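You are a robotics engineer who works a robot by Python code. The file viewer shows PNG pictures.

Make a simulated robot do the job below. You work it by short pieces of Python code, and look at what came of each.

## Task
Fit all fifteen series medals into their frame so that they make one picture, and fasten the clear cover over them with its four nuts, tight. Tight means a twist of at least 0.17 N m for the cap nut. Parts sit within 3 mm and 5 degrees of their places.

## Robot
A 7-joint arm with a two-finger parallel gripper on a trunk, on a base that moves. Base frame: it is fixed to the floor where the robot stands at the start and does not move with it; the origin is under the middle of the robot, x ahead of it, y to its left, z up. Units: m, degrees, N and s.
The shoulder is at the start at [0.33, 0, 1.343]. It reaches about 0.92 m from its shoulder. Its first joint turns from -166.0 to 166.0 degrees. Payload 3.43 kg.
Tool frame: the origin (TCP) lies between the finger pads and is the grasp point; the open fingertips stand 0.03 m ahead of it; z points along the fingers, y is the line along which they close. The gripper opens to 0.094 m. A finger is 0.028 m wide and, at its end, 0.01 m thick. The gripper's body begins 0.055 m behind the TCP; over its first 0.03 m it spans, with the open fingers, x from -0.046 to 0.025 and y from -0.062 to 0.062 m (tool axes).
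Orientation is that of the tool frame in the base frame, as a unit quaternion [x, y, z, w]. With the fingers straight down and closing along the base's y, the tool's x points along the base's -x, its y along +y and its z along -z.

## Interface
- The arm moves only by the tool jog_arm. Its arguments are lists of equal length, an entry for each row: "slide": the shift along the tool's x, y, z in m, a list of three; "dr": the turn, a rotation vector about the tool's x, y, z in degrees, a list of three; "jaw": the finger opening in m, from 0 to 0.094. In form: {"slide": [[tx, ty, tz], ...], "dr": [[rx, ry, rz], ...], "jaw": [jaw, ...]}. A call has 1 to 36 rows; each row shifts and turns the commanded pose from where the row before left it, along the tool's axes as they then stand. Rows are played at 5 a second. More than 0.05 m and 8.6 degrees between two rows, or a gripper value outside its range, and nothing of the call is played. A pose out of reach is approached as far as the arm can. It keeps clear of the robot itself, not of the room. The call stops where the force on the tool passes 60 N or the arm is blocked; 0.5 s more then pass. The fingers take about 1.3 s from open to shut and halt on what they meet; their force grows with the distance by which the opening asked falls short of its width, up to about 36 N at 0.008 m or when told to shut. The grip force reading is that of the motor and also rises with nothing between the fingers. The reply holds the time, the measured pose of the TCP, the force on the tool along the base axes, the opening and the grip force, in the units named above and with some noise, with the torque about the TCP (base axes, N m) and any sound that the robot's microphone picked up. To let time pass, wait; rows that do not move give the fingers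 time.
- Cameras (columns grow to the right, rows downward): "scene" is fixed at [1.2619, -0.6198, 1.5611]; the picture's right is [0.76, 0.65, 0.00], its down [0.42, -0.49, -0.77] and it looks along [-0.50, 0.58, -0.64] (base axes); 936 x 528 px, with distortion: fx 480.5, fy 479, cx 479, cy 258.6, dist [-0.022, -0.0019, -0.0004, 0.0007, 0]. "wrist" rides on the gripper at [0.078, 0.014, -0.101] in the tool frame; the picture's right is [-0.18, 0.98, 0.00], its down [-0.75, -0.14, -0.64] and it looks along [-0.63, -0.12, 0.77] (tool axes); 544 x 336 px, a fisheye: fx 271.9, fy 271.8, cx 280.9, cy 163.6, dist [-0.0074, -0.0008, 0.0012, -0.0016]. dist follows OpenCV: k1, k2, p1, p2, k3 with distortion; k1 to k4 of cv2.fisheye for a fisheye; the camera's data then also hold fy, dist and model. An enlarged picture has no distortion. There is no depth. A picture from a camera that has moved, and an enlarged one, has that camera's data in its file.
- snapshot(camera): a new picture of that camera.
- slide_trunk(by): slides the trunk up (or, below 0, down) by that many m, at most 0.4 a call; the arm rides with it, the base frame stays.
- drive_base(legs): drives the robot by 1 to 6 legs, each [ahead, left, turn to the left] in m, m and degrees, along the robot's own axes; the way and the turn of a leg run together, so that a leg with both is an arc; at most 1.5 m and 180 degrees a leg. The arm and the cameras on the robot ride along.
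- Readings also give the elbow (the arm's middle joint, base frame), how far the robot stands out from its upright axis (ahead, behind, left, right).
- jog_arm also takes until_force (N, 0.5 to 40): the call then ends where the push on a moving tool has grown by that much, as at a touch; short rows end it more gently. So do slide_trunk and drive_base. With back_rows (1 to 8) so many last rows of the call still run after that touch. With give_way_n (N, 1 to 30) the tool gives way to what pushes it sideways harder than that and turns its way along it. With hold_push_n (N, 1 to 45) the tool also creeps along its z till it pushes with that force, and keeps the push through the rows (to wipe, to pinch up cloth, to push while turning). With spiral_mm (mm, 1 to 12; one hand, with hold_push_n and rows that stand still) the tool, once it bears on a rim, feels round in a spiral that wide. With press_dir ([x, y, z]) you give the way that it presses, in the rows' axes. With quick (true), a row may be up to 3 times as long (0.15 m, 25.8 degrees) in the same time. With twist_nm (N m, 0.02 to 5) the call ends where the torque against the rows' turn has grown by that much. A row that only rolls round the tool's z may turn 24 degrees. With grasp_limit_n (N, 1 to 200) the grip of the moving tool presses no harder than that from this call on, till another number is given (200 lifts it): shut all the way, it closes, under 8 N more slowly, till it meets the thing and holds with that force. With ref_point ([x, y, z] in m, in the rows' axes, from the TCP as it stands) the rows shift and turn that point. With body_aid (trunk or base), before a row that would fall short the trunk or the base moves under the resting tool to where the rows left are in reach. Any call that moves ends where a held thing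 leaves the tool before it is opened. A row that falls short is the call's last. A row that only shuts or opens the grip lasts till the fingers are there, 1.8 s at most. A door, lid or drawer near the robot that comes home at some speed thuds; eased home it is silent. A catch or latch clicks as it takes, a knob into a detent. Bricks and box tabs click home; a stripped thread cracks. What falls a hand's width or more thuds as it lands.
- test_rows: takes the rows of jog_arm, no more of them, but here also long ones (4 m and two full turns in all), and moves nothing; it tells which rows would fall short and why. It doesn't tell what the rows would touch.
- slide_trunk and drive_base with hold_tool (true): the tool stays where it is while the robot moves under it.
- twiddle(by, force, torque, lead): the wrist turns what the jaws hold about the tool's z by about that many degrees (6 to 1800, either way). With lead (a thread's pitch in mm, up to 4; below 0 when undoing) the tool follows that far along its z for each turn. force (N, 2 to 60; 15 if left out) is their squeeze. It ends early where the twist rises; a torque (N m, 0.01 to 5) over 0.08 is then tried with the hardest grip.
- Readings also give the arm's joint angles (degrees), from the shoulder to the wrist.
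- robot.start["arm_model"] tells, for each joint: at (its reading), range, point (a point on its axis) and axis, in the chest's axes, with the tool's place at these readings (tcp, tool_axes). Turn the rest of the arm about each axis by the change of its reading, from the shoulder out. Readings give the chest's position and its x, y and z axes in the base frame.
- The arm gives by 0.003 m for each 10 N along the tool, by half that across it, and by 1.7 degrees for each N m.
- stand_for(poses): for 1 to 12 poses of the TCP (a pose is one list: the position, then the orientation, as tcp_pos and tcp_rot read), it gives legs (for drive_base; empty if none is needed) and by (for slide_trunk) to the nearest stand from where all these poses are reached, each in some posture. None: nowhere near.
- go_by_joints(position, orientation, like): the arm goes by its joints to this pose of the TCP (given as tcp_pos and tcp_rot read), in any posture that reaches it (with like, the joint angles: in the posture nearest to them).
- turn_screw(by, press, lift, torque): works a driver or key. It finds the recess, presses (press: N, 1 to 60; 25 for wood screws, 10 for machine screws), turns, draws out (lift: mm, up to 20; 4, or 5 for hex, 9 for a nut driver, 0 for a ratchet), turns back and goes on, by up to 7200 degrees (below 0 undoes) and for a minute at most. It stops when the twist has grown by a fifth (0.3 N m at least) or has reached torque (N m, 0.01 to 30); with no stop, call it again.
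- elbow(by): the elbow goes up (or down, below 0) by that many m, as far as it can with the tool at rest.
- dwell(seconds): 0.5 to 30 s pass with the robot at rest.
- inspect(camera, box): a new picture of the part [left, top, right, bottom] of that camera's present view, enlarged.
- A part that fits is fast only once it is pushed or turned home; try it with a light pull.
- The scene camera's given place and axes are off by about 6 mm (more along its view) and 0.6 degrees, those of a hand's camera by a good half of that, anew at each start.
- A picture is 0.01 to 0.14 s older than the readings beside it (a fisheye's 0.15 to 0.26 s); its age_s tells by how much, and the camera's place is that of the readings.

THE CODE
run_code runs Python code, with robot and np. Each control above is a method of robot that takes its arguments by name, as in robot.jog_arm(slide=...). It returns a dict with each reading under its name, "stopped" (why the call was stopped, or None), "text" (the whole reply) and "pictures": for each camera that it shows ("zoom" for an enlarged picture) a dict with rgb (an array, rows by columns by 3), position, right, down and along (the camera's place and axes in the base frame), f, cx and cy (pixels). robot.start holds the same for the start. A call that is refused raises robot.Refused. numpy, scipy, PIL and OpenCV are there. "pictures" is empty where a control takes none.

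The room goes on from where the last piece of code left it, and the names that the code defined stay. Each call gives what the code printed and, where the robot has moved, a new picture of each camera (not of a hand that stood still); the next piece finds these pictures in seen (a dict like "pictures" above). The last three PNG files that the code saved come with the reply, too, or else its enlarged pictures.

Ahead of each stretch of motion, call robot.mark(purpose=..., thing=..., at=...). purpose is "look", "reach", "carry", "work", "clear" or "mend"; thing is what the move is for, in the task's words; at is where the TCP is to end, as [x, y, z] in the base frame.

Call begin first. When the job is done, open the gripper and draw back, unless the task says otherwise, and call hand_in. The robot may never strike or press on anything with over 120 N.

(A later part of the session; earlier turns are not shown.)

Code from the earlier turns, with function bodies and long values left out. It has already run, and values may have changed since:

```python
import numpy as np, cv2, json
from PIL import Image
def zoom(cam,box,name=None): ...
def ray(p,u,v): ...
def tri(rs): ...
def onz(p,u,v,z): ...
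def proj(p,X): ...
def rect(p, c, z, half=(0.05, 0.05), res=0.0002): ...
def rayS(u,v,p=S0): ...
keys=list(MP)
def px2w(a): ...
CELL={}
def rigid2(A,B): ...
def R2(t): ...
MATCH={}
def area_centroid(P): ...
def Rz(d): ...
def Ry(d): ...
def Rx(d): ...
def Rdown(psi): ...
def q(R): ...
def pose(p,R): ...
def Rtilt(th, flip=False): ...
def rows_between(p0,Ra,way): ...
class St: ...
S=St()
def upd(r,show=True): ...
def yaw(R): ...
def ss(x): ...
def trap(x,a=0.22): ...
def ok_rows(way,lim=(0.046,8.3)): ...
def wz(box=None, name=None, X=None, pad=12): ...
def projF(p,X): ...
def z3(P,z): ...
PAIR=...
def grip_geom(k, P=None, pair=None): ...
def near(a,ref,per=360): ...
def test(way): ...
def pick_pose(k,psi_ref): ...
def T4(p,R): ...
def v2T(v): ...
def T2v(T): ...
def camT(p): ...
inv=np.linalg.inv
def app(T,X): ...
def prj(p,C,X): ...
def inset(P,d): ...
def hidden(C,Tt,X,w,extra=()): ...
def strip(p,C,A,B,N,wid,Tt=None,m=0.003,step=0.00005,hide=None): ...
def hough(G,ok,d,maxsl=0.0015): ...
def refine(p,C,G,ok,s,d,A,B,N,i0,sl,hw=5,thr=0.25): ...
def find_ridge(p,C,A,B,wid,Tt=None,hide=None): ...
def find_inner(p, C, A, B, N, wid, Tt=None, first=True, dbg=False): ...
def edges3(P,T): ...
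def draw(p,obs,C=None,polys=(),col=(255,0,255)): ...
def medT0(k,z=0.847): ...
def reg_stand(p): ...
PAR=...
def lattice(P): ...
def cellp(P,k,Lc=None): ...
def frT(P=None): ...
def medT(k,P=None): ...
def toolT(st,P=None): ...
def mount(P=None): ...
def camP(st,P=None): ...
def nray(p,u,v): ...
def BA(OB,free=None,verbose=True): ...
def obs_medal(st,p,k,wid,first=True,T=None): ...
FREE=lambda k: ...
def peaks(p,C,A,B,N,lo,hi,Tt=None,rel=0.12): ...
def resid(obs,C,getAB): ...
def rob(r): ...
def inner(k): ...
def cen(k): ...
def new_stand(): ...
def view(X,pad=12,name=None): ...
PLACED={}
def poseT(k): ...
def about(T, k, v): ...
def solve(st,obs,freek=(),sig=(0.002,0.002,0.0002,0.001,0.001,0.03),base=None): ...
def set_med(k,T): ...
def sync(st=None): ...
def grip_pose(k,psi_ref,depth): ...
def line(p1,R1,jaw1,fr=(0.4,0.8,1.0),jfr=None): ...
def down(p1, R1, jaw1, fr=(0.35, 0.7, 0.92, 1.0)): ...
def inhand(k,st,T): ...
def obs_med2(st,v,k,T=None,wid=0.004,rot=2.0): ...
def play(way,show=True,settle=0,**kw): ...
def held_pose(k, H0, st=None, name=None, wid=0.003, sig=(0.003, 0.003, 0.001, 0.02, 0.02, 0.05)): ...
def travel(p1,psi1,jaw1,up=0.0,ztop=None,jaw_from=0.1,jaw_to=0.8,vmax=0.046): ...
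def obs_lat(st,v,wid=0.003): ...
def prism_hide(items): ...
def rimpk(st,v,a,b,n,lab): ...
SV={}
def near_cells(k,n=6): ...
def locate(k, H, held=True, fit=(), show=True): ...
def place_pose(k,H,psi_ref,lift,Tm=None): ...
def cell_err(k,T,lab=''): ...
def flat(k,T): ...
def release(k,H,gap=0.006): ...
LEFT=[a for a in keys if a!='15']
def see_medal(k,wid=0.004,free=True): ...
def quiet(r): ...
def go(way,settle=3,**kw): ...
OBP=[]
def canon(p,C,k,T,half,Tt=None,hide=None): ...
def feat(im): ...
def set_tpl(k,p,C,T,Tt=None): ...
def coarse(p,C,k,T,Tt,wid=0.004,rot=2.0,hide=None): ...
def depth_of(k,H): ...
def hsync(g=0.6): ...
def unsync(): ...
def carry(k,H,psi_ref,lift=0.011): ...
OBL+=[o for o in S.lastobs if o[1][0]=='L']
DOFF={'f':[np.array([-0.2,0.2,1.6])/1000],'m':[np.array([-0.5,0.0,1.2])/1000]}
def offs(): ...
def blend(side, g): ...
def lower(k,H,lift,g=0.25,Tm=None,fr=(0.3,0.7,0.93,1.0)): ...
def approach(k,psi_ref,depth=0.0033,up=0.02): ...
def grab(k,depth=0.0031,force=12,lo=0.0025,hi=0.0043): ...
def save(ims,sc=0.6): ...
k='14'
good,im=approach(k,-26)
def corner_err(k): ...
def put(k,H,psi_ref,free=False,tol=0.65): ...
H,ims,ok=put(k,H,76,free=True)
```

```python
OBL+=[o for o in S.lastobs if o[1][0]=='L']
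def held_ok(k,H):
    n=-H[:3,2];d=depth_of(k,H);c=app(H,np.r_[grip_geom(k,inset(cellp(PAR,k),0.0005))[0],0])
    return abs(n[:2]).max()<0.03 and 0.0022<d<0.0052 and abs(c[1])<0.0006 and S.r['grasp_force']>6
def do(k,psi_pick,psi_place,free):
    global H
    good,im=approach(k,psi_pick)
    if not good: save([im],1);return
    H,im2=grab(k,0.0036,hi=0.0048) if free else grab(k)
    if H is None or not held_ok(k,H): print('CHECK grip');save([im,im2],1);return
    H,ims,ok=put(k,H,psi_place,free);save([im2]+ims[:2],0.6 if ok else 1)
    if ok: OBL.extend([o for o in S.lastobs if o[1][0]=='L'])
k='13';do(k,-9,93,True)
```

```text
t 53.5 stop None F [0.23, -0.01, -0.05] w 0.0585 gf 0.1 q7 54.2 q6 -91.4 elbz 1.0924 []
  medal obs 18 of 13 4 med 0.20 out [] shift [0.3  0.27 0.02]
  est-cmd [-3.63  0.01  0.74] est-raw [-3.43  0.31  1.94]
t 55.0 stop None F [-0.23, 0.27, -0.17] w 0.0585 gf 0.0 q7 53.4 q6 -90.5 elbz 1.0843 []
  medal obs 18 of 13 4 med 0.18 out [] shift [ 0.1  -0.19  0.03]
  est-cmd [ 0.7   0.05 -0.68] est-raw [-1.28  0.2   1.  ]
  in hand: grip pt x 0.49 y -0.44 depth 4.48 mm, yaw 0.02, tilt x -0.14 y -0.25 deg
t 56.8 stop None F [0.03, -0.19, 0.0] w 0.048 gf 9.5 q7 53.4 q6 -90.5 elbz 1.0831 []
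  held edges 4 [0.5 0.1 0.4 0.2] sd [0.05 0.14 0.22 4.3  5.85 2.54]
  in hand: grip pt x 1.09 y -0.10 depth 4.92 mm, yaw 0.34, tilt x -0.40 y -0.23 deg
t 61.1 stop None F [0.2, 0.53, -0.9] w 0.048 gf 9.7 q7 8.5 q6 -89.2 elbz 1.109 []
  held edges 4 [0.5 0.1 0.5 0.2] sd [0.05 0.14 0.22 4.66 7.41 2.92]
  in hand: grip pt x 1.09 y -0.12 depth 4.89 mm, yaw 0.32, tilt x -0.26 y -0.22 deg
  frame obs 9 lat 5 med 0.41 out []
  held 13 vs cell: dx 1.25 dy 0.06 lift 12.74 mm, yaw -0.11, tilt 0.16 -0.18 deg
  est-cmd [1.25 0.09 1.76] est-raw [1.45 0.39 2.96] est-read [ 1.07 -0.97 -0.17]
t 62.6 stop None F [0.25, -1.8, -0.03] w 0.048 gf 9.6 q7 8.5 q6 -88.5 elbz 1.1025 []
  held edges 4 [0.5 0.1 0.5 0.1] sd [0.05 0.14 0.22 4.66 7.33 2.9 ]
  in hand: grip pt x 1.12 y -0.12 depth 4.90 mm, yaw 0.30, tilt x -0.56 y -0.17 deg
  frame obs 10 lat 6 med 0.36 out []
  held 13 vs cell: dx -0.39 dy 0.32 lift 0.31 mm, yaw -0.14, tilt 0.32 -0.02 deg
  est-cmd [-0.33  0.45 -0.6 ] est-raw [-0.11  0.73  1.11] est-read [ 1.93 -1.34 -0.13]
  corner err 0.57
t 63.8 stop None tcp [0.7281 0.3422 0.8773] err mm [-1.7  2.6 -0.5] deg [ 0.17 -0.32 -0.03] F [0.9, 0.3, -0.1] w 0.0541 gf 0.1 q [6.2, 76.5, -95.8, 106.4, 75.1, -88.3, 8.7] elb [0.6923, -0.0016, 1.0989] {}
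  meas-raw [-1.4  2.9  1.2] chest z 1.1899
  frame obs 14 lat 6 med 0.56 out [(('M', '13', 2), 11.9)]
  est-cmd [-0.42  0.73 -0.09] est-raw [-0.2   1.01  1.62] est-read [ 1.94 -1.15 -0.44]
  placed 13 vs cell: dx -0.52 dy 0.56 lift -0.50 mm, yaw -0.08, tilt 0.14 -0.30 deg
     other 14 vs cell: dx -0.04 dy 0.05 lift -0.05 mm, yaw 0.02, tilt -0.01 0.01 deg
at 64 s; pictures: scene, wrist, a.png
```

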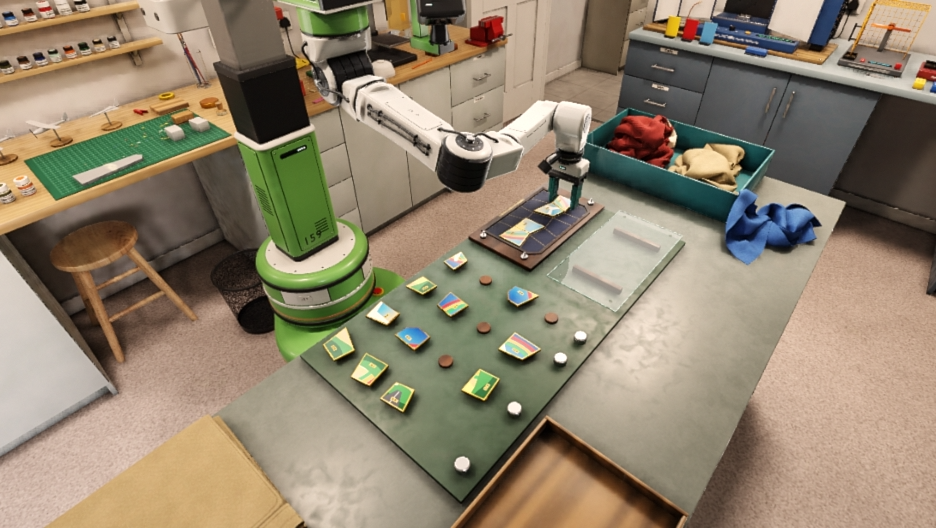

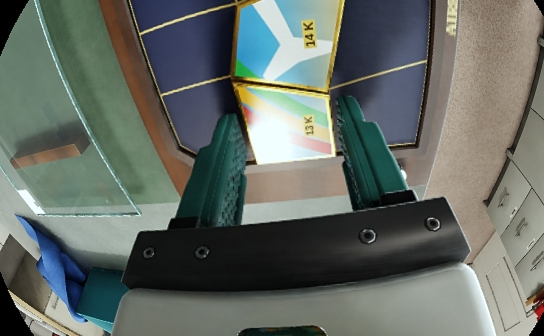

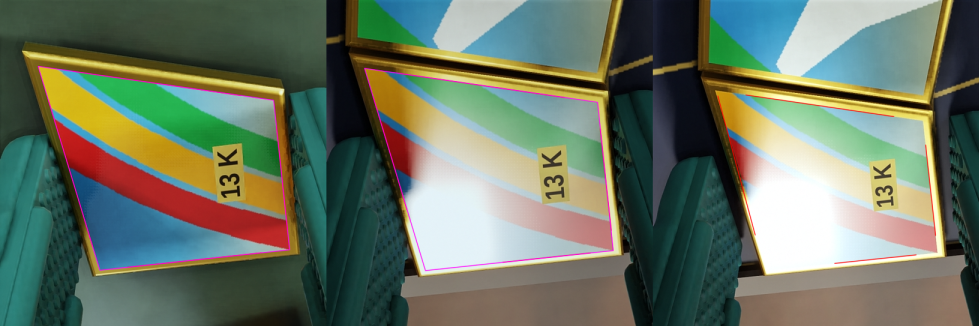

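```python
PLACED['13']=flat('13',frT()@about(np.eye(4),'13',np.array([-0.00042,0.0004,0,0,0,np.radians(-0.12)])))
unsync();p,psi,w=grip_pose('9',-81,0.0035);print(p,psi)
way=travel(p+[0,0,0.012],psi,w+0.010,up=0.02,ztop=0.915);print(len(way));tt=test(way);print(tt)
if 'every row' in tt: k='9';do(k,-81,99,True)
```

```text
[ 0.67094744 -0.23756064  0.87203511] -80.99108917550336
27
every row is in reach
t 69.9 stop None F [0.1, 0.21, -0.19] w 0.0659 gf 0.0 q7 117.9 q6 -94.7 elbz 1.0764 []
  medal obs 4 of 9 4 med 0.43 out [] shift [ 0.61 -0.44  0.04]
  est-cmd [0.8  2.72 0.77] est-raw [1.   3.02 1.97]
t 71.4 stop None F [0.0, 0.12, -0.21] w 0.0659 gf 0.1 q7 116.6 q6 -93.8 elbz 1.0665 []
  medal obs 8 of 9 4 med 0.29 out [] shift [-0.01  0.34 -0.02]
  est-cmd [-0.8  -1.24 -0.86] est-raw [-0.31  0.58  0.8 ]
  in hand: grip pt x 1.32 y 1.07 depth 4.66 mm, yaw -0.23, tilt x -0.25 y 0.10 deg
t 73.2 stop None F [0.09, -0.03, 0.06] w 0.0556 gf 9.7 q7 116.4 q6 -93.8 elbz 1.0687 []
  held edges 4 [0.  0.  0.1 0. ] sd [0.05 0.12 0.19 4.2  6.16 2.86]
  in hand: grip pt x 1.16 y 0.03 depth 4.70 mm, yaw 0.17, tilt x -0.27 y -0.08 deg
t 79.5 stop None F [0.09, -0.35, -1.04] w 0.0556 gf 10.3 q7 2.1 q6 -87.0 elbz 1.1155 []
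  held edges 4 [0.1 0.1 0.1 0.1] sd [0.05 0.12 0.19 4.55 7.13 3.3 ]
  in hand: grip pt x 1.19 y 0.05 depth 4.67 mm, yaw 0.15, tilt x -0.00 y -0.08 deg
  frame obs 14 lat 7 med 0.40 out []
  held 9 vs cell: dx -0.36 dy 1.67 lift 11.31 mm, yaw 0.12, tilt 0.16 -0.50 deg
  est-cmd [-0.53  1.62  0.33] est-raw [-0.33  1.92  1.53] est-read [-0.21  0.02 -1.05]
t 81.0 stop None F [0.17, -0.05, -0.79] w 0.0556 gf 9.7 q7 1.7 q6 -86.7 elbz 1.1142 []
  held edges 3 [0. 0. 0.] sd [ 0.06  0.15  0.2  12.3   9.12  3.51]
  in hand: grip pt x 1.18 y 0.05 depth 4.64 mm, yaw 0.14, tilt x 0.09 y -0.14 deg
  frame obs 15 lat 7 med 0.51 out []
  held 9 vs cell: dx -1.04 dy -0.19 lift 1.25 mm, yaw 0.11, tilt -0.26 -0.15 deg
  est-cmd [-1.05 -0.11  0.36] est-raw [-1.25  0.67  1.67] est-read [-0.08 -0.66 -0.71]
t 82.3 stop None F [-0.36, 0.28, -1.11] w 0.0556 gf 10.0 q7 1.6 q6 -86.7 elbz 1.1133 []
  held edges 4 [0.1 0.  0.1 0. ] sd [0.05 0.12 0.19 4.21 6.72 3.31]
  in hand: grip pt x 1.17 y 0.06 depth 4.65 mm, yaw 0.14, tilt x 0.02 y -0.15 deg
  frame obs 15 lat 7 med 0.38 out []
  held 9 vs cell: dx -0.46 dy -0.10 lift 1.00 mm, yaw 0.07, tilt -0.21 -0.16 deg
  est-cmd [-0.46 -0.03  0.38] est-raw [-1.59  0.62  2.  ] est-read [-0.03 -0.84 -0.75]
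  corner err 0.50
t 83.5 stop None tcp [0.7219 0.2433 0.8778] err mm [0.4 0.  0. ] deg [-0.25  0.06  0.06] F [0.1, -0.6, 0.7] w 0.0618 gf 0.0 q [21.2, 78.7, -100.7, 120.1, 74.9, -86.7, 1.5] elb [0.6842, -0.095, 1.1133] {}
  meas-raw [-0.7  0.6  1.7] chest z 1.1915
  frame obs 19 lat 7 med 0.29 out []
  est-cmd [-0.06  0.    0.39] est-raw [-1.18  0.65  2.01] est-read [-0.07  0.46 -0.36]
  placed 9 vs cell: dx -0.23 dy -0.08 lift -0.14 mm, yaw 0.18, tilt -0.15 -0.23 deg
     other 14 vs cell: dx 0.09 dy 0.04 lift -0.06 mm, yaw 0.03, tilt -0.02 0.01 deg
     other 15 vs cell: dx 0.12 dy -0.17 lift 0.01 mm, yaw -0.24, tilt 0.00 -0.00 deg
at 84 s; pictures: scene, wrist, a.png
```

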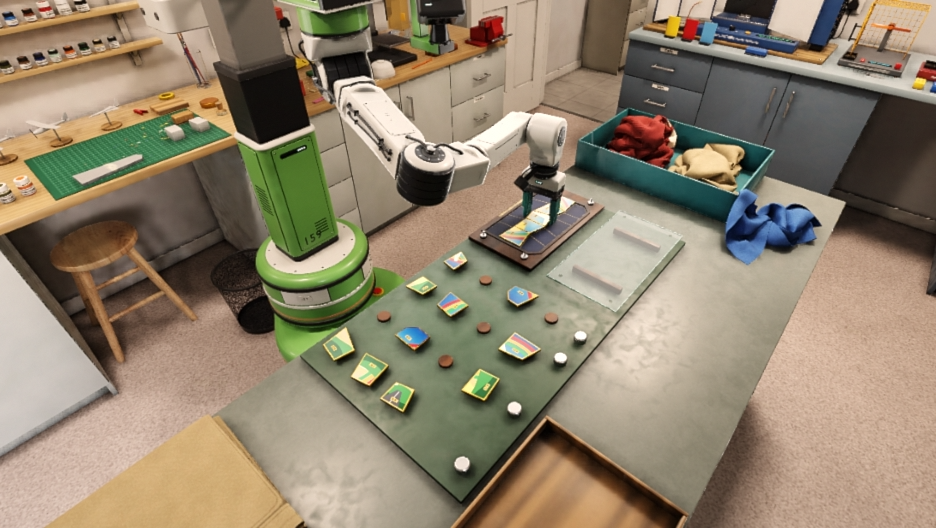

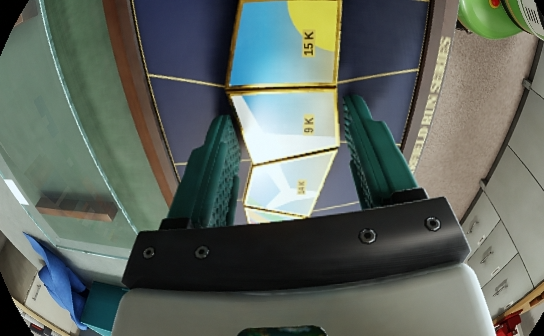

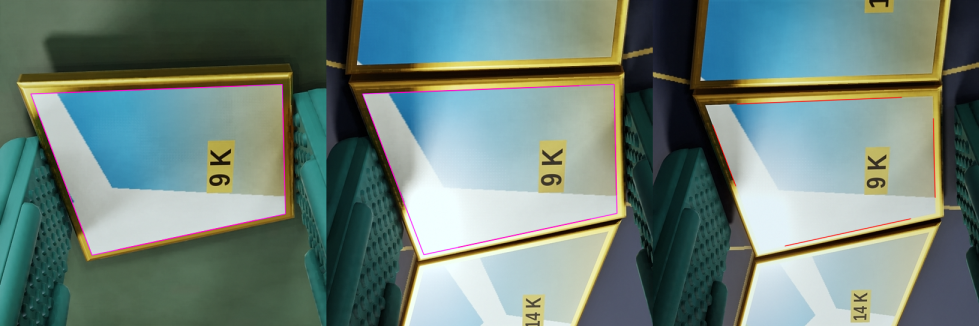

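```python
def finger_room(k,pair=None,gap=0.003):
    gc,d,w,al=grip_geom(k,inset(cellp(PAR,k),0.0005),pair);u=np.array([np.cos(np.radians(d)),np.sin(np.radians(d))]);v=np.array([-u[1],u[0]])
    pts=[gc+s*u*(w/2+a)+v*b for s in(1,-1) for a in np.linspace(0,0.010+gap,4) for b in np.linspace(-0.014,0.014,8)]
    m=min(-cv2.pointPolygonTest((inset(cellp(PAR,kk),0.0005)*1000).astype(np.float32),tuple(p*1000),True) for kk in PLACED for p in pts)
    rim=min(min(0.075-abs(p[0]),0.125-abs(p[1])) for p in pts)*1000
    return round(m,1),round(rim,1)
print(finger_room('16'),finger_room('3'),finger_room('5',(1,3)))
def grab(k,depth=0.0031,force=12,lo=0.0025,hi=0.0043):
    blend('m',0.4);p,psi,w=grip_pose(k,S.psi,depth-0.0001)
    go(down(p,Rdown(psi),S.jaw,(0.35,0.75,0.95,1.0)));S.psi=psi
    good,im=see_medal(k,0.002);st=new_stand();H=inhand(k,st,medT(k));DOFF['m'].append(offs())
    c=app(H,np.r_[grip_geom(k,inset(cellp(PAR,k),0.0005))[0],0])
    if not good: return None,im
    way=[]
    if not lo<0.03-c[2]<hi or abs(c[1])>0.002:
        blend('m',0.75);p,psi,w=grip_pose(k,S.psi,depth);way=line(p,Rdown(psi),S.jaw,(0.5,1.0));print('  small correction')
    last=way[-1] if way else (S.p,S.R)
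    go(way+[(last[0],last[1],0.0)],settle=2,grasp_limit_n=force)
    H,im=held_pose(k,H);LEFT.remove(k);return H,im
def plan_ok(k,psi_pick,psi_place):
    unsync();p,psi,w=grip_pose(k,psi_pick,0.0033);w1=travel(p+[0,0,0.012],psi,w+0.010,up=0.02,ztop=0.915)
    keep=(S.p,S.R,S.psi,S.jaw);Hh=inv(T4(p,Rdown(psi)))@medT(k);S.p,S.R,S.psi=p,Rdown(psi),psi
    p2,psi2=place_pose(k,Hh,psi_place,0.004);w2=travel(p2,psi2,0,up=0.02,ztop=0.918);S.p,S.R,S.psi,S.jaw=keep
    way=w1[1::2]+[w1[-1],(p,Rdown(psi),0.05)]+w2[1::2]+[w2[-1]]
    t=test(way);print(k,round(psi),round(psi2),len(w1),len(w2),t);return 'every row' in t
if plan_ok('16',173,-14) and min(finger_room('16'))>1.5: k='16';do(k,173,-14,True)
```

```text
(6.2, np.float64(2.6)) (4.6, np.float64(8.8)) (1.2, np.float64(12.2))
16 173 -14 15 29 every row is in reach
t 87.9 stop None F [0.23, 0.08, 0.03] w 0.0587 gf 0.0 q7 -117.8 q6 -76.1 elbz 1.1742 []
  medal obs 12 of 16 4 med 0.30 out [] shift [ 0.4  -0.15  0.03]
  est-cmd [-1.27 -0.53 -0.49] est-raw [-1.07 -0.23  0.71]
t 90.2 stop None F [0.09, 0.1, 0.07] w 0.059 gf 0.0 q7 -117.4 q6 -75.6 elbz 1.1683 []
  medal obs 13 of 16 4 med 0.30 out [] shift [-0.3   0.5  -0.01]
  est-cmd [-0.15 -0.31 -0.38] est-raw [-0.75 -0.31  0.56]
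  in hand: grip pt x -0.16 y -0.66 depth 3.87 mm, yaw 0.19, tilt x 0.20 y 0.29 deg
t 91.7 stop None F [0.01, 0.07, 0.41] w 0.0466 gf 10.6 q7 -117.3 q6 -75.7 elbz 1.1659 []
  held edges 4 [0.1 0.  0.1 0. ] sd [0.13 0.06 0.21 5.64 3.84 2.12]
  in hand: grip pt x -0.08 y 0.01 depth 3.97 mm, yaw 0.01, tilt x -0.30 y 0.20 deg
t 98.2 stop None F [-0.16, 0.52, -0.75] w 0.0466 gf 10.4 q7 102.5 q6 -90.9 elbz 1.0987 []
  held edges 4 [0.3 3.3 0.5 1.4] sd [0.14 0.07 0.24 5.84 3.87 2.47]
  in hand: grip pt x -0.42 y -0.01 depth 3.61 mm, yaw 0.16, tilt x 0.81 y 1.38 deg
  frame obs 15 lat 7 med 0.33 out []
  held 16 vs cell: dx -1.43 dy 0.33 lift 12.40 mm, yaw 0.34, tilt 1.72 0.46 deg
  est-cmd [-1.77  0.35  1.77] est-raw [-1.57  0.65  2.97] est-read [-1.32 -0.25  0.09]
t 99.7 stop None F [0.56, -0.02, -0.01] w 0.0466 gf 10.2 q7 102.0 q6 -90.2 elbz 1.0922 []
  held edges 4 [0.1 0.1 0.2 0.2] sd [0.13 0.06 0.21 5.36 3.6  2.12]
  in hand: grip pt x -0.13 y -0.06 depth 3.34 mm, yaw -0.30, tilt x 2.04 y 0.43 deg
  frame obs 15 lat 7 med 0.29 out []
  held 16 vs cell: dx -0.97 dy -0.90 lift 1.17 mm, yaw -0.10, tilt 1.03 1.87 deg
  est-cmd [-0.68 -0.99  0.52] est-raw [-1.4  -0.48  2.28] est-read [-0.43 -1.01 -0.33]
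t 101.0 stop None F [-0.17, -0.07, -0.37] w 0.0466 gf 10.0 q7 101.9 q6 -90.2 elbz 1.0903 []
  held edges 4 [0.1 0.2 0.1 0.2] sd [0.13 0.06 0.21 5.46 3.69 2.17]
  in hand: grip pt x -0.03 y -0.02 depth 3.76 mm, yaw -0.34, tilt x 1.00 y 0.34 deg
  frame obs 15 lat 7 med 0.33 out []
  held 16 vs cell: dx -0.02 dy 0.42 lift 0.84 mm, yaw -0.10, tilt 0.72 0.86 deg
  est-cmd [ 0.06  0.28 -0.18] est-raw [-1.24 -0.07  1.98] est-read [-0.94 -1.25 -0.48]
  corner err 0.48
t 102.0 stop None tcp [0.7739 0.1904 0.878 ] err mm [-0.4  1.7 -1.1] deg [ 0.23 -0.03 -0.11] F [0.3, 0.0, 0.9] w 0.0528 gf 0.0 q [28.3, 75.3, -96.9, 115.6, 73.7, -90.2, 101.9] elb [0.6609, -0.137, 1.0903] {}
  meas-raw [-1.7  1.4  1.1] chest z 1.1903
  frame obs 19 lat 7 med 0.31 out []
  est-cmd [ 0.26  0.29 -0.61] est-raw [-1.04 -0.06  1.55] est-read [-0.94 -1.24 -0.46]
  placed 16 vs cell: dx 0.05 dy 0.35 lift 0.03 mm, yaw -0.04, tilt 0.05 -0.05 deg
     other 15 vs cell: dx 0.03 dy -0.09 lift -0.01 mm, yaw -0.16, tilt -0.00 0.00 deg
     other 4 vs cell: dx -0.26 dy 0.13 lift -0.02 mm, yaw -0.33, tilt -0.00 0.00 deg
at 102 s; pictures: scene, wrist, a.png
```

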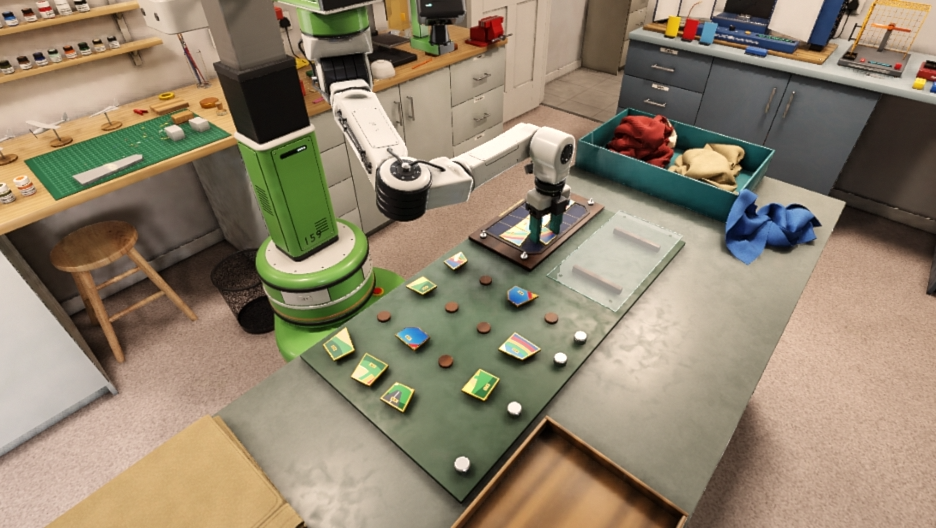

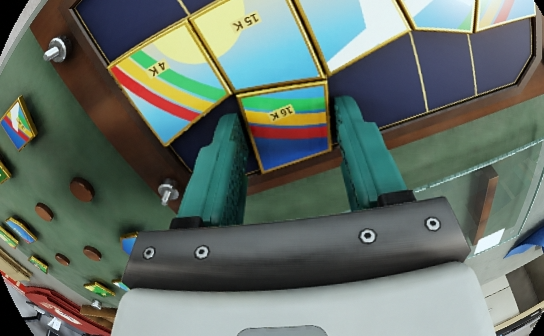

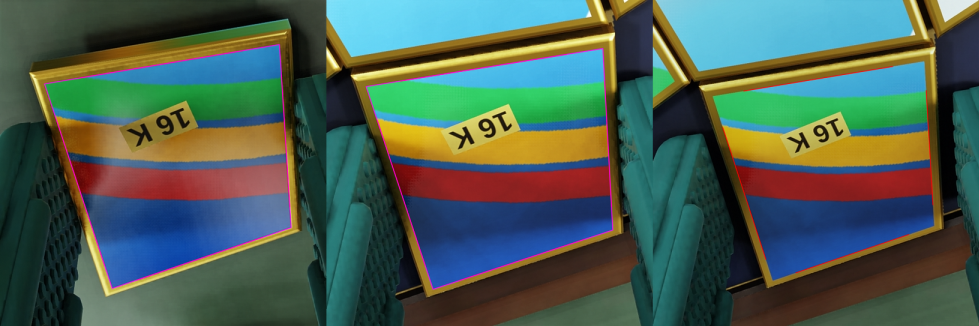

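```python
def grip_geom(k,P=None,pair=None):
    if P is None: P=CELL[MATCH[k][1]]
    A,g=area_centroid(P);n=len(P);i,j=pair or PAIR[k]
    def nrm(i):
        a,b=P[i],P[(i+1)%n];d=(b-a)/np.linalg.norm(b-a);nn=np.array([d[1],-d[0]]);return nn*np.sign(nn@(a-g))
    ni,nj=nrm(i),nrm(j);al=np.degrees(np.arccos(min(1,-ni@nj)))
    u=ni-nj;u/=np.linalg.norm(u);w=np.array([-u[1],u[0]]);w*=np.sign(w@(ni+nj))
    c=g+w*0.001*np.clip((al-1.5)*1.2,0,11)
    di=ni@(P[i]-c)/(ni@u);dj=nj@(P[j]-c)/(nj@-u)
    c=c+u*(di-dj)/2
    return c,np.degrees(np.arctan2(u[1],u[0]))%180,di+dj+0.028*np.tan(np.radians(al/2)),al
k='8'
if plan_ok(k,1,96):
    good,im=approach(k,1);ims=[im]
    if good: H,im2=grab(k,0.0033,lo=0.0028);ims.append(im2)
    save(ims)
```

```text
8 2 96 10 17 every row is in reach
t 104.7 stop None F [-0.02, 0.21, -0.3] w 0.059 gf 0.0 q7 58.9 q6 -87.0 elbz 1.118 []
  medal obs 8 of 8 5 med 0.14 out [] shift [-0.32  0.73  0.01]
  est-cmd [-0.17 -0.25  0.63] est-raw [0.03 0.05 1.83]
t 106.2 stop None F [-0.12, -0.08, 0.08] w 0.059 gf 0.0 q7 59.0 q6 -86.3 elbz 1.1085 []
  medal obs 9 of 8 5 med 0.08 out [] shift [ 0.75 -0.31  0.01]
  est-cmd [-0.18  0.58  0.48] est-raw [-0.38  0.65  1.77]
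  in hand: grip pt x -1.07 y -0.93 depth 2.73 mm, yaw -0.26, tilt x -0.35 y -0.03 deg
  small correction
t 108.6 stop None F [0.15, 0.13, 0.68] w 0.0489 gf 10.3 q7 59.1 q6 -86.1 elbz 1.1077 []
  held edges 5 [0.1 0.  0.2 0.  0.1] sd [0.04 0.14 0.22 3.86 4.52 2.33]
  in hand: grip pt x 0.55 y -0.18 depth 3.35 mm, yaw 0.27, tilt x -0.09 y -0.19 deg
at 109 s; pictures: scene, wrist, a.png
```

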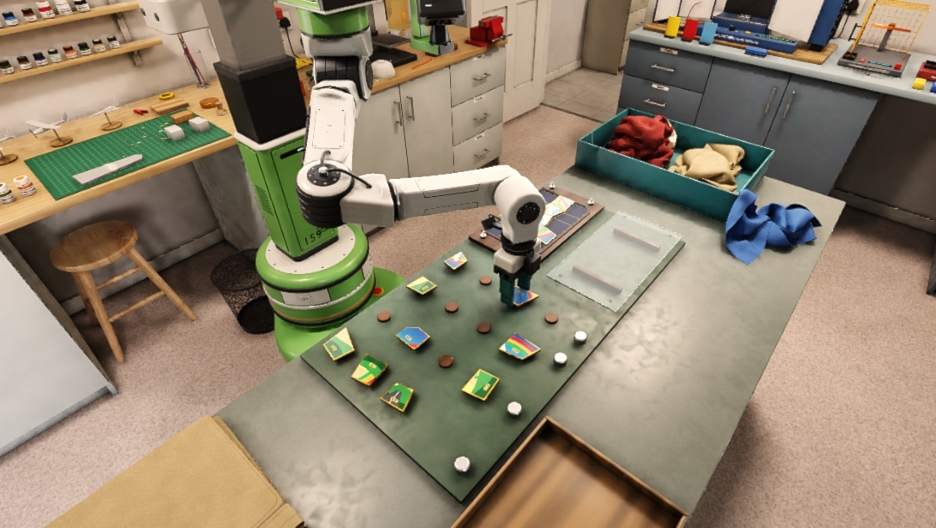

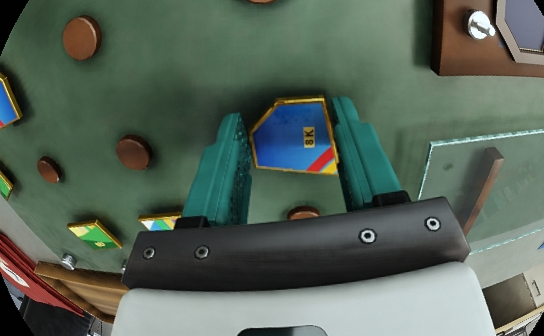

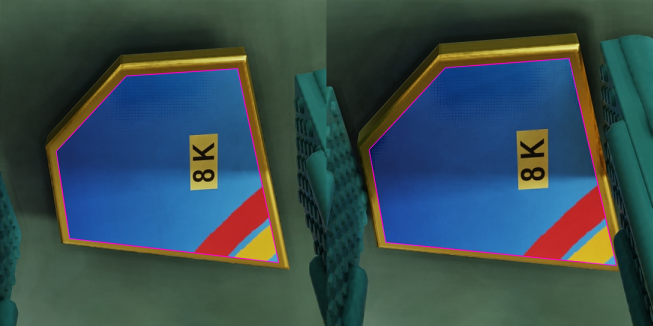

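```python
H,ims,ok=put(k,H,96,free=False);save(ims[:2],0.6 if ok else 1)
```

```text
t 112.7 stop None F [0.16, 0.08, -0.86] w 0.0489 gf 9.9 q7 -10.3 q6 -84.5 elbz 1.1346 []
  held edges 5 [0.3 0.2 0.7 0.1 0.1] sd [0.04 0.15 0.23 3.93 5.17 2.53]
  in hand: grip pt x 0.61 y -0.15 depth 3.50 mm, yaw 0.22, tilt x -0.00 y -0.22 deg
  frame obs 12 lat 5 med 0.40 out []
  held 8 vs cell: dx -0.39 dy 0.56 lift 12.07 mm, yaw 0.13, tilt 0.13 -0.20 deg
  est-cmd [-0.33  0.58  0.91] est-raw [-0.13  0.88  2.11] est-read [ 0.84  0.35 -0.05]
t 114.2 stop None F [-0.08, -0.17, -0.96] w 0.0489 gf 10.6 q7 -10.5 q6 -84.1 elbz 1.1287 []
  held edges 5 [0.1 0.  0.2 0.1 0. ] sd [0.03 0.15 0.22 3.89 5.08 2.49]
  in hand: grip pt x 0.63 y -0.15 depth 3.56 mm, yaw 0.26, tilt x -0.04 y -0.19 deg
  frame obs 12 lat 6 med 0.30 out []
  held 8 vs cell: dx 0.21 dy -0.39 lift 4.72 mm, yaw 0.09, tilt 0.19 -0.22 deg
  est-cmd [ 0.22 -0.43  0.33] est-raw [-0.36  0.02  1.99] est-read [ 0.25 -0.29 -0.03]
  corner err 0.49
t 115.2 stop None tcp [0.7755 0.1314 0.8826] err mm [ 0.1 -0.2 -0. ] deg [0.15 0.17 0.04] F [0.1, -0.3, 0.4] w 0.0545 gf 0.0 q [36.1, 81.6, -101.6, 119.7, 77.0, -84.1, -10.6] elb [0.6481, -0.1859, 1.1287] {}
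  meas-raw [-0.5  0.2  1.7] chest z 1.1903
  frame obs 18 lat 6 med 0.19 out []
  est-cmd [ 0.46 -0.38 -0.14] est-raw [-0.13  0.07  1.52] est-read [ 0.2  -0.33  0.13]
  placed 8 vs cell: dx 0.12 dy -0.09 lift -0.16 mm, yaw 0.30, tilt -0.10 0.05 deg
     other 15 vs cell: dx 0.01 dy -0.10 lift 0.01 mm, yaw -0.23, tilt 0.00 -0.00 deg
     other 16 vs cell: dx 0.02 dy 0.25 lift -0.04 mm, yaw -0.06, tilt 0.00 -0.00 deg
     other 4 vs cell: dx -0.22 dy 0.02 lift -0.04 mm, yaw -0.34, tilt 0.00 -0.00 deg
at 115 s; pictures: scene, wrist, a.png
```

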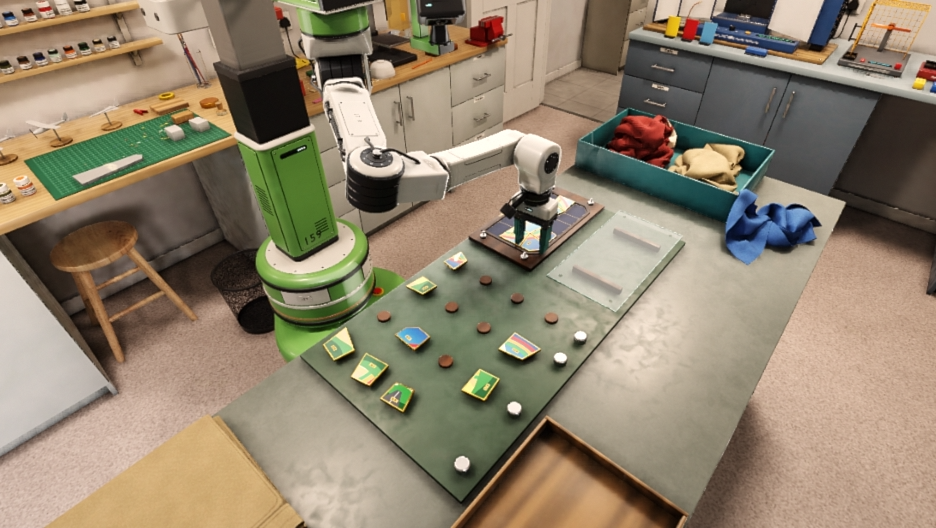

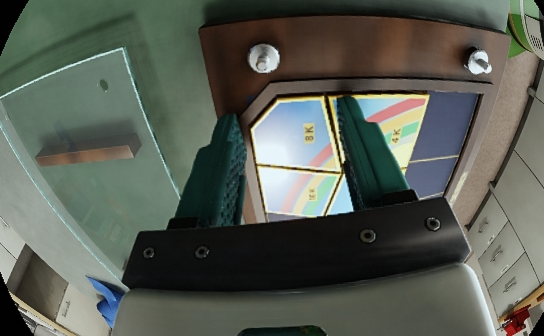

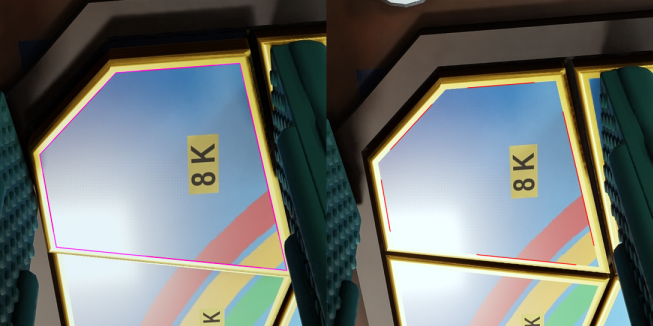

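```python
st=new_stand();OBL.extend([o for o in S.lastobs if o[1][0]=='L']);CV={}
def keep_views(studs=(),cover=()):
    st=new_stand()
    for sx,sy in studs:
        v=view(app(frT(),[[sx*0.062,sy*0.147,0.012]]))
        if v is not None: SV[(st,sx,sy)]=v
    for nm,X in cover:
        v=view(np.array(X))
        if v is not None: CV[(st,nm)]=v
keep_views([(-1,-1),(1,-1)],[('c1',[[0.863,0.072,0.85],[0.895,0.10,0.85]]),('bar1',[[0.863,0.13,0.85],[0.90,0.155,0.83]]),('c4',[[1.03,0.072,0.85],[1.0,0.14,0.85]])])
k='3'
if plan_ok(k,85,183) and min(finger_room(k))>1.5: do(k,85,183,True)
```

```text
3 85 183 9 18 every row is in reach
t 117.7 stop None F [0.14, 0.05, 0.09] w 0.0469 gf 0.1 q7 -4.9 q6 -84.1 elbz 1.134 []
  medal obs 4 of 3 4 med 0.83 out [] shift [ 0.35 -0.1  -0.08]
  est-cmd [-1.22  1.87 -1.3 ] est-raw [-1.02  2.17 -0.1 ]
t 119.2 stop None F [0.19, 0.4, 0.17] w 0.0469 gf 0.0 q7 -5.6 q6 -83.6 elbz 1.1289 []
  medal obs 4 of 3 4 med 0.35 out [] shift [ 0.12 -0.04 -0.01]
  est-cmd [0.58 0.13 0.52] est-raw [-0.24  1.17  1.1 ]
  in hand: grip pt x 0.22 y 0.49 depth 2.98 mm, yaw -0.21, tilt x 0.03 y 0.10 deg
t 121.2 stop None F [-0.04, -0.11, 0.33] w 0.0357 gf 10.6 q7 -5.6 q6 -83.7 elbz 1.1289 []
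  held edges 4 [0.4 0.3 0.4 0.2] sd [0.15 0.04 0.25 7.01 4.19 2.56]
  in hand: grip pt x -0.07 y -0.08 depth 2.90 mm, yaw -0.59, tilt x 0.00 y 0.05 deg
t 125.5 stop None F [0.02, -0.01, -0.85] w 0.0357 gf 10.1 q7 -89.2 q6 -81.0 elbz 1.1526 []
  held edges 4 [0.4 0.6 0.4 0.3] sd [0.16 0.04 0.26 6.75 4.28 2.18]
  in hand: grip pt x -0.04 y -0.07 depth 2.97 mm, yaw -0.60, tilt x -0.03 y 0.06 deg
  frame obs 17 lat 2 med 0.25 out []
  held 3 vs cell: dx -0.94 dy 1.02 lift 12.45 mm, yaw 0.04, tilt 0.03 0.16 deg
  est-cmd [-0.9   0.97  1.38] est-raw [-0.7   1.27  2.58] est-read [ 1.68  0.26 -0.41]
t 127.1 stop None F [0.23, 0.4, -0.39] w 0.0357 gf 10.4 q7 -89.4 q6 -80.4 elbz 1.1464 []
  held edges 4 [0.4 0.5 0.4 0.3] sd [0.16 0.04 0.26 6.77 4.29 2.19]
  in hand: grip pt x -0.02 y -0.06 depth 3.04 mm, yaw -0.60, tilt x -0.04 y 0.06 deg
  frame obs 18 lat 1 med 0.47 out []
  held 3 vs cell: dx -0.43 dy -0.50 lift 2.10 mm, yaw 0.05, tilt -0.01 0.19 deg
  est-cmd [-0.37 -0.51  1.13] est-raw [-1.13 -0.01  3.1 ] est-read [-0.53  1.8   0.02]
t 128.4 stop None F [0.03, -0.05, 0.84] w 0.0357 gf 9.9 q7 -89.4 q6 -80.3 elbz 1.1466 []
  held edges 4 [0.4 0.6 0.4 0.3] sd [0.16 0.04 0.26 6.76 4.29 2.19]
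  in hand: grip pt x -0.02 y -0.05 depth 3.04 mm, yaw -0.58, tilt x 0.04 y 0.09 deg
  frame obs 17 lat 1 med 0.36 out []
  held 3 vs cell: dx -0.49 dy 0.31 lift 0.05 mm, yaw 0.07, tilt -0.01 0.07 deg
  est-cmd [-0.44  0.27 -0.56] est-raw [-1.56  0.26  2.42] est-read [ 0.43  1.16 -1.33]
  corner err 0.62
t 129.6 stop None tcp [0.7738 0.2903 0.877 ] err mm [-0.9  1.5 -2.4] deg [-0.01  0.23  0.08] F [-0.5, 0.5, -0.6] w 0.0418 gf 0.1 q [12.0, 83.3, -101.9, 104.8, 80.5, -80.3, -89.4] elb [0.6978, -0.0396, 1.1466] {}
  meas-raw [-2.   1.5  0.6] chest z 1.1965
  frame obs 21 lat 1 med 0.38 out []
  est-cmd [-0.28  0.38 -1.1 ] est-raw [-1.4   0.37  1.88] est-read [ 0.49  1.16 -1.28]
  placed 3 vs cell: dx -0.53 dy 0.36 lift -0.08 mm, yaw 0.09, tilt -0.07 0.14 deg
     other 14 vs cell: dx 0.09 dy 0.06 lift -0.01 mm, yaw -0.01, tilt 0.00 -0.01 deg
     other 15 vs cell: dx 0.02 dy -0.04 lift 0.02 mm, yaw -0.17, tilt -0.01 0.00 deg
     other 16 vs cell: dx 0.09 dy 0.41 lift -0.00 mm, yaw -0.03, tilt -0.01 0.01 deg
     other 8 vs cell: dx 0.19 dy -0.06 lift -0.02 mm, yaw 0.31, tilt -0.01 0.00 deg
at 130 s; pictures: scene, wrist, a.png
```

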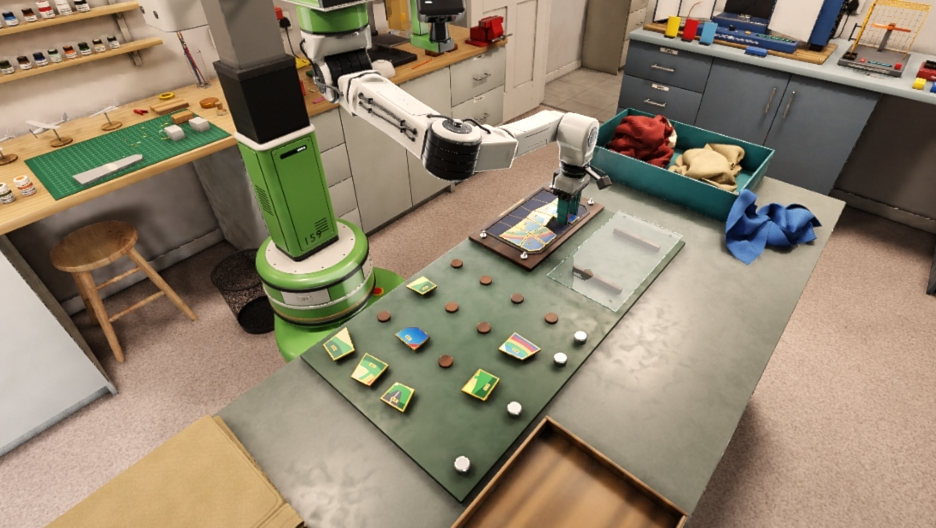

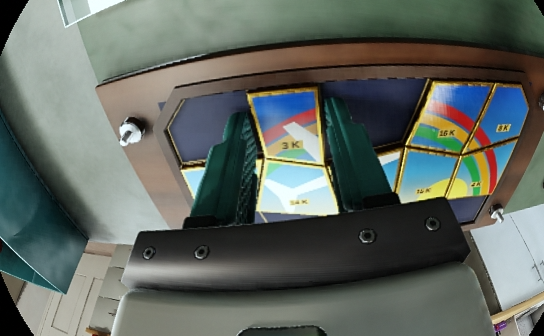

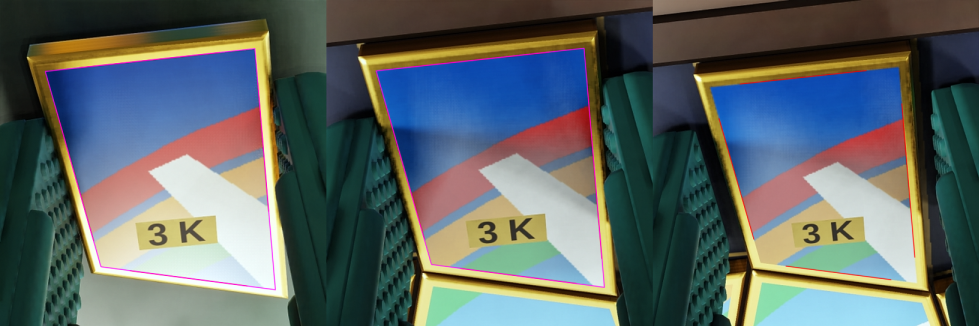

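```python
keep_views([(1,1),(-1,-1),(1,-1)],[('c2',[[0.863,0.404,0.85],[0.885,0.385,0.85]])])
def target(k):
    P=cellp(PAR,k);g=cen(k);A=[];b=[]
    for a,bb,N in edges3(P,np.eye(4)):
        mid=(a+bb)/2+N*0.002;nb=[kk for kk in keys if cv2.pointPolygonTest((cellp(PAR,kk)*1000).astype(np.float32),tuple(mid[:2]*1000),False)>0]
        for x in (a,bb):
            dv=(app(inv(frT())@PLACED[nb[0]],x)-x)@N if nb and nb[0] in PLACED else 0
            r_=x[:2]-g;A.append([N[0],N[1],-r_[1]*N[0]+r_[0]*N[1]]);b.append(dv)
    s=np.linalg.lstsq(np.array(A),np.array(b),rcond=None)[0];return np.array([s[0],s[1],0,0,0,s[2]])
def put(k,H,psi_ref,free=False,tol=0.7):
    tv=target(k);Tm=about(frT(),k,tv);te=np.r_[tv[:3]*1000,np.degrees(tv[3:])];print('  target',te.round(2))
    H,ims=carry(k,H,psi_ref)
    if abs(S.err[:2]).max()>4 or abs(S.err[3:]).max()>2.5: print('CHECK');return H,ims,False
    lift=0.0006 if free else depth_of(k,H)+0.0006
    H,ims=lower(k,H,lift,Tm=Tm);S.err=S.err-te
    for i in range(2):
        if corner_err(k)<tol and S.err[2]<lift*1000+1.5: break
        lift2=min(lift,S.err[2]/1000)-0.0003 if free else lift
        H,ims=lower(k,H,lift2,g=0.85,fr=(0.4,0.8,1.0),Tm=Tm);S.err=S.err-te
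    print('  corner err %.2f'%corner_err(k))
    if corner_err(k)>tol+0.25: return H,ims,False
    e,ims2=release(k,H);return H,[ims[0],ims2[-1]],True
k='11'
if plan_ok(k,185,96): do(k,185,96,False)
```

```text
11 184 96 16 17 every row is in reach
t 133.5 stop None F [0.07, 0.06, 0.03] w 0.0584 gf 0.1 q7 -148.5 q6 -78.1 elbz 1.159 []
  medal obs 11 of 11 4 med 0.25 out [] shift [-0.19  0.11  0.02]
  est-cmd [-1.9   0.19 -0.29] est-raw [-1.7   0.49  0.91]
t 135.0 stop None F [0.1, -0.06, 0.01] w 0.0584 gf 0.1 q7 -149.6 q6 -77.4 elbz 1.1504 []
  medal obs 10 of 11 4 med 0.15 out [] shift [ 0.83  0.32 -0.02]
  est-cmd [ 0.48 -0.33 -0.48] est-raw [-0.45  0.18  0.51]
  in hand: grip pt x 0.36 y -0.58 depth 3.48 mm, yaw -0.33, tilt x -0.08 y 0.08 deg
t 136.8 stop None F [-0.18, 0.07, 0.21] w 0.0479 gf 10.6 q7 -149.7 q6 -77.6 elbz 1.1504 []
  held edges 4 [0.4 0.2 0.3 0.3] sd [0.04 0.15 0.23 3.74 4.67 2.09]
  in hand: grip pt x 0.24 y -0.14 depth 3.43 mm, yaw 0.05, tilt x -0.06 y -0.04 deg
  target [-0.15  0.37  0.    0.    0.    0.09]
t 140.9 stop None F [0.22, -0.14, -1.09] w 0.0479 gf 10.3 q7 -3.7 q6 -82.9 elbz 1.14 []
  held edges 4 [0.3 0.1 0.2 0.2] sd [0.04 0.16 0.23 3.75 4.88 2.1 ]
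  in hand: grip pt x 0.25 y -0.16 depth 3.40 mm, yaw 0.05, tilt x -0.04 y -0.03 deg
  frame obs 20 lat 6 med 0.34 out []
  held 11 vs cell: dx 0.19 dy -0.14 lift 10.38 mm, yaw 0.09, tilt 0.24 0.17 deg
  est-cmd [ 0.28 -0.23 -0.64] est-raw [0.48 0.07 0.56] est-read [ 1.16 -0.04 -0.84]
t 142.4 stop None F [0.25, -0.18, -0.97] w 0.0479 gf 10.5 q7 -3.7 q6 -82.6 elbz 1.1379 []
  held edges 4 [0.3 0.2 0.2 0.2] sd [0.04 0.15 0.23 3.75 4.88 2.1 ]
  in hand: grip pt x 0.27 y -0.16 depth 3.43 mm, yaw 0.03, tilt x -0.03 y -0.05 deg
  frame obs 19 lat 5 med 0.35 out []
  held 11 vs cell: dx -0.37 dy 0.89 lift 4.88 mm, yaw 0.15, tilt 0.27 0.14 deg
  est-cmd [-0.12  0.42  0.8 ] est-raw [-0.78  0.48  2.64] est-read [-0.6   0.25  0.5 ]
  corner err 0.60
t 143.6 stop None tcp [0.7755 0.2314 0.884 ] err mm [-0.3 -0.6  1.6] deg [-0.08 -0.08 -0.04] F [0.3, 0.5, -0.3] w 0.054 gf 0.1 q [20.9, 82.0, -101.1, 111.5, 78.3, -82.9, -3.4] elb [0.6852, -0.0977, 1.1385] {}
  meas-raw [-1.  -0.5  3.4] chest z 1.1964
  frame obs 24 lat 3 med 0.26 out []
  est-cmd [0.02 0.5  1.52] est-raw [-0.63  0.55  3.35] est-read [-1.01 -0.44  0.08]
  placed 11 vs cell: dx -0.13 dy 1.08 lift -0.20 mm, yaw 0.07, tilt 0.05 -0.18 deg
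     other 14 vs cell: dx 0.05 dy 0.06 lift 0.00 mm, yaw 0.07, tilt 0.00 0.00 deg
     other 15 vs cell: dx 0.02 dy -0.15 lift -0.02 mm, yaw -0.16, tilt 0.00 -0.01 deg
     other 16 vs cell: dx 0.03 dy 0.31 lift 0.01 mm, yaw -0.06, tilt 0.00 -0.00 deg
     other 3 vs cell: dx -0.47 dy 0.34 lift -0.03 mm, yaw 0.09, tilt -0.00 -0.00 deg
     other 9 vs cell: dx -0.27 dy -0.11 lift -0.02 mm, yaw 0.19, tilt 0.00 -0.01 deg
at 144 s; pictures: scene, wrist, a.png
```

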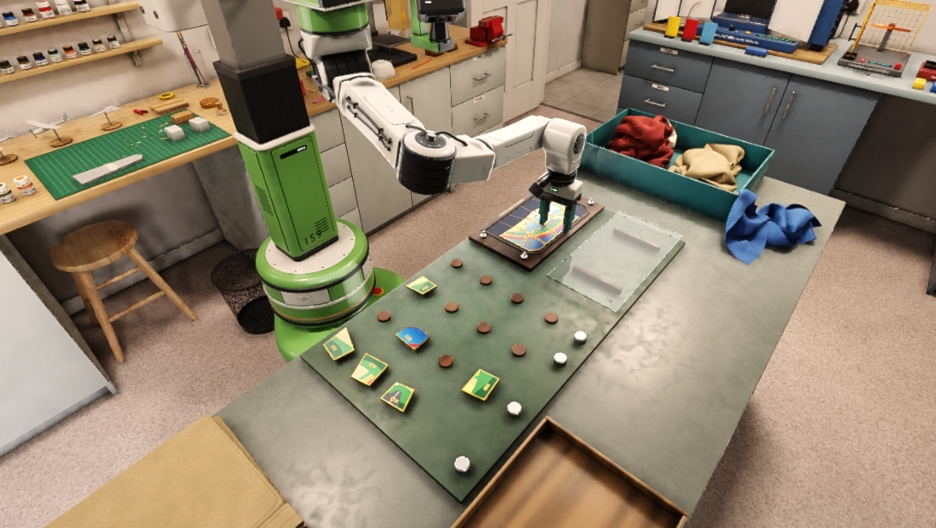

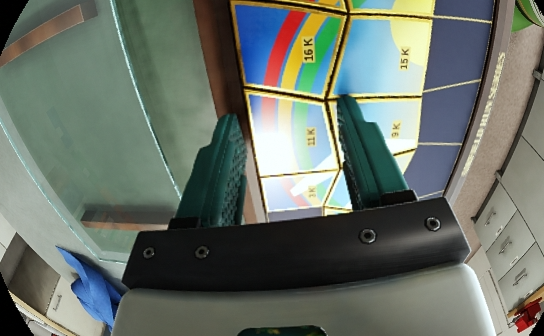

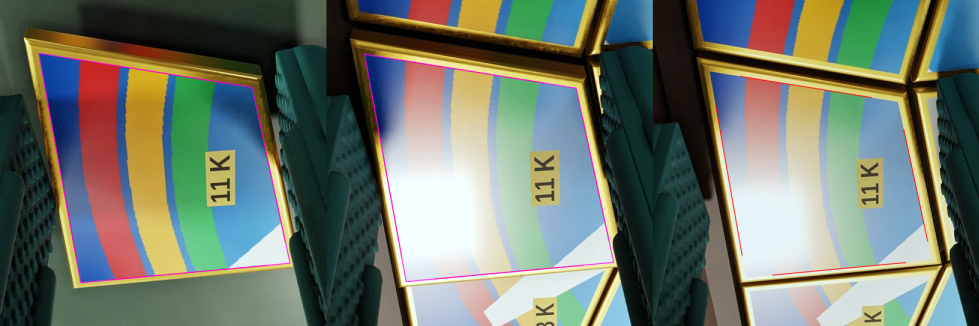

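```python
keep_views([],[('bar2',[[0.863,0.32,0.85],[0.90,0.345,0.83]]),('bar1',[[0.98,0.13,0.85],[1.02,0.155,0.83]]),('edge',[[0.863,0.22,0.85],[0.863,0.26,0.85]]),('c3',[[1.03,0.404,0.85],[1.0,0.38,0.85]])])
k='6'
if plan_ok(k,177,91): do(k,177,91,False)
```

```text
6 177 91 16 18 every row is in reach
t 147.5 stop None F [0.11, -0.11, 0.31] w 0.054 gf 0.0 q7 -138.1 q6 -72.1 elbz 1.1912 []
  medal obs 9 of 6 5 med 0.23 out [] shift [ 0.85 -0.13  0.01]
  est-cmd [-2.96  1.11 -2.29] est-raw [-2.76  1.41 -1.09]
t 149.0 stop None F [-0.17, 0.19, -0.02] w 0.054 gf 0.1 q7 -138.2 q6 -71.7 elbz 1.1853 []
  medal obs 9 of 6 5 med 0.34 out [] shift [-0.15 -0.27 -0.  ]
  est-cmd [-1.24  1.23  0.24] est-raw [-2.62  2.04  0.4 ]
  in hand: grip pt x 1.12 y 1.60 depth 2.77 mm, yaw -0.02, tilt x -0.11 y 0.35 deg
t 150.8 stop None F [0.14, -0.12, -0.29] w 0.0441 gf 9.3 q7 -138.3 q6 -71.8 elbz 1.1871 []
  held edges 5 [0.4 0.3 0.5 0.3 0.6] sd [0.04 0.13 0.22 3.63 5.51 2.11]
  in hand: grip pt x 1.26 y 0.15 depth 3.08 mm, yaw -1.42, tilt x 0.13 y 0.23 deg
  target [-0.22  0.2   0.    0.    0.    0.07]
t: 153.1
tcp_pos: [0.7683, -0.0148, 0.9202]
tcp_rot: [0.953, -0.302, -0.003, 0.0]
force: [-0.7, -0.1, 0.2]
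wrist_torque: [-0.03, 0.02, 0.01]
gripper_width: 0.0292
grasp_force: 0.0
joint angles: [56.1, 90.5, -102.8, 126.5, 83.0, -79.4, -73.9]
elbow: [0.5693, -0.2879, 1.1923]
joints allow a turn about the tool's z of: [250.0, -90.0]
trunk travel left (down, up): [-0.388, 0.222]
robot x, y, heading: [0.0041, -0.0012, 0.1]
stands out: [0.848, 0.449, 0.29, 0.359]
chest position: [0.3315, 0.0009, 1.1967]
chest axes: [[1.0, 0.0009, -0.0005], [-0.0009, 1.0, -0.0006], [0.0005, 0.0006, 1.0]]
stopped in row 10: the held thing left the tool; the commanded pose is now the measured one
t 153.1 stop stopped in row 10: the held thing left the tool; the commanded pose is now the measured one F [-0.7, -0.1, 0.2] w 0.0292 gf 0.0 q7 -73.9 q6 -79.4 elbz 1.1923 []
Traceback (most recent call last):
  File "code35", line 11, in do
    H,ims,ok=put(k,H,psi_place,free);save([im2]+ims[:2],0.6 if ok else 1)
             ~~~^^^^^^^^^^^^^^^^^^^^
  File "code41", line 12, in put
    H,ims=carry(k,H,psi_ref)
          ~~~~~^^^^^^^^^^^^^
  File "code31", line 12, in carry
    go(travel(p,psi,0.0,up=0.02,ztop=0.918));S.psi=psi
    ~~^^^^^^^^^^^^^^^^^^^^^^^^^^^^^^^^^^^^^^
  File "code29", line 22, in go
    if r['stopped']: raise RuntimeError('stopped')
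                     ^^^^^^^^^^^^^^^^^^^^^^^^^^^^^
RuntimeError: stopped
at 154 s; pictures: scene, wrist, 568_zoom.png, 569_zoom.png, 572_zoom.png
```

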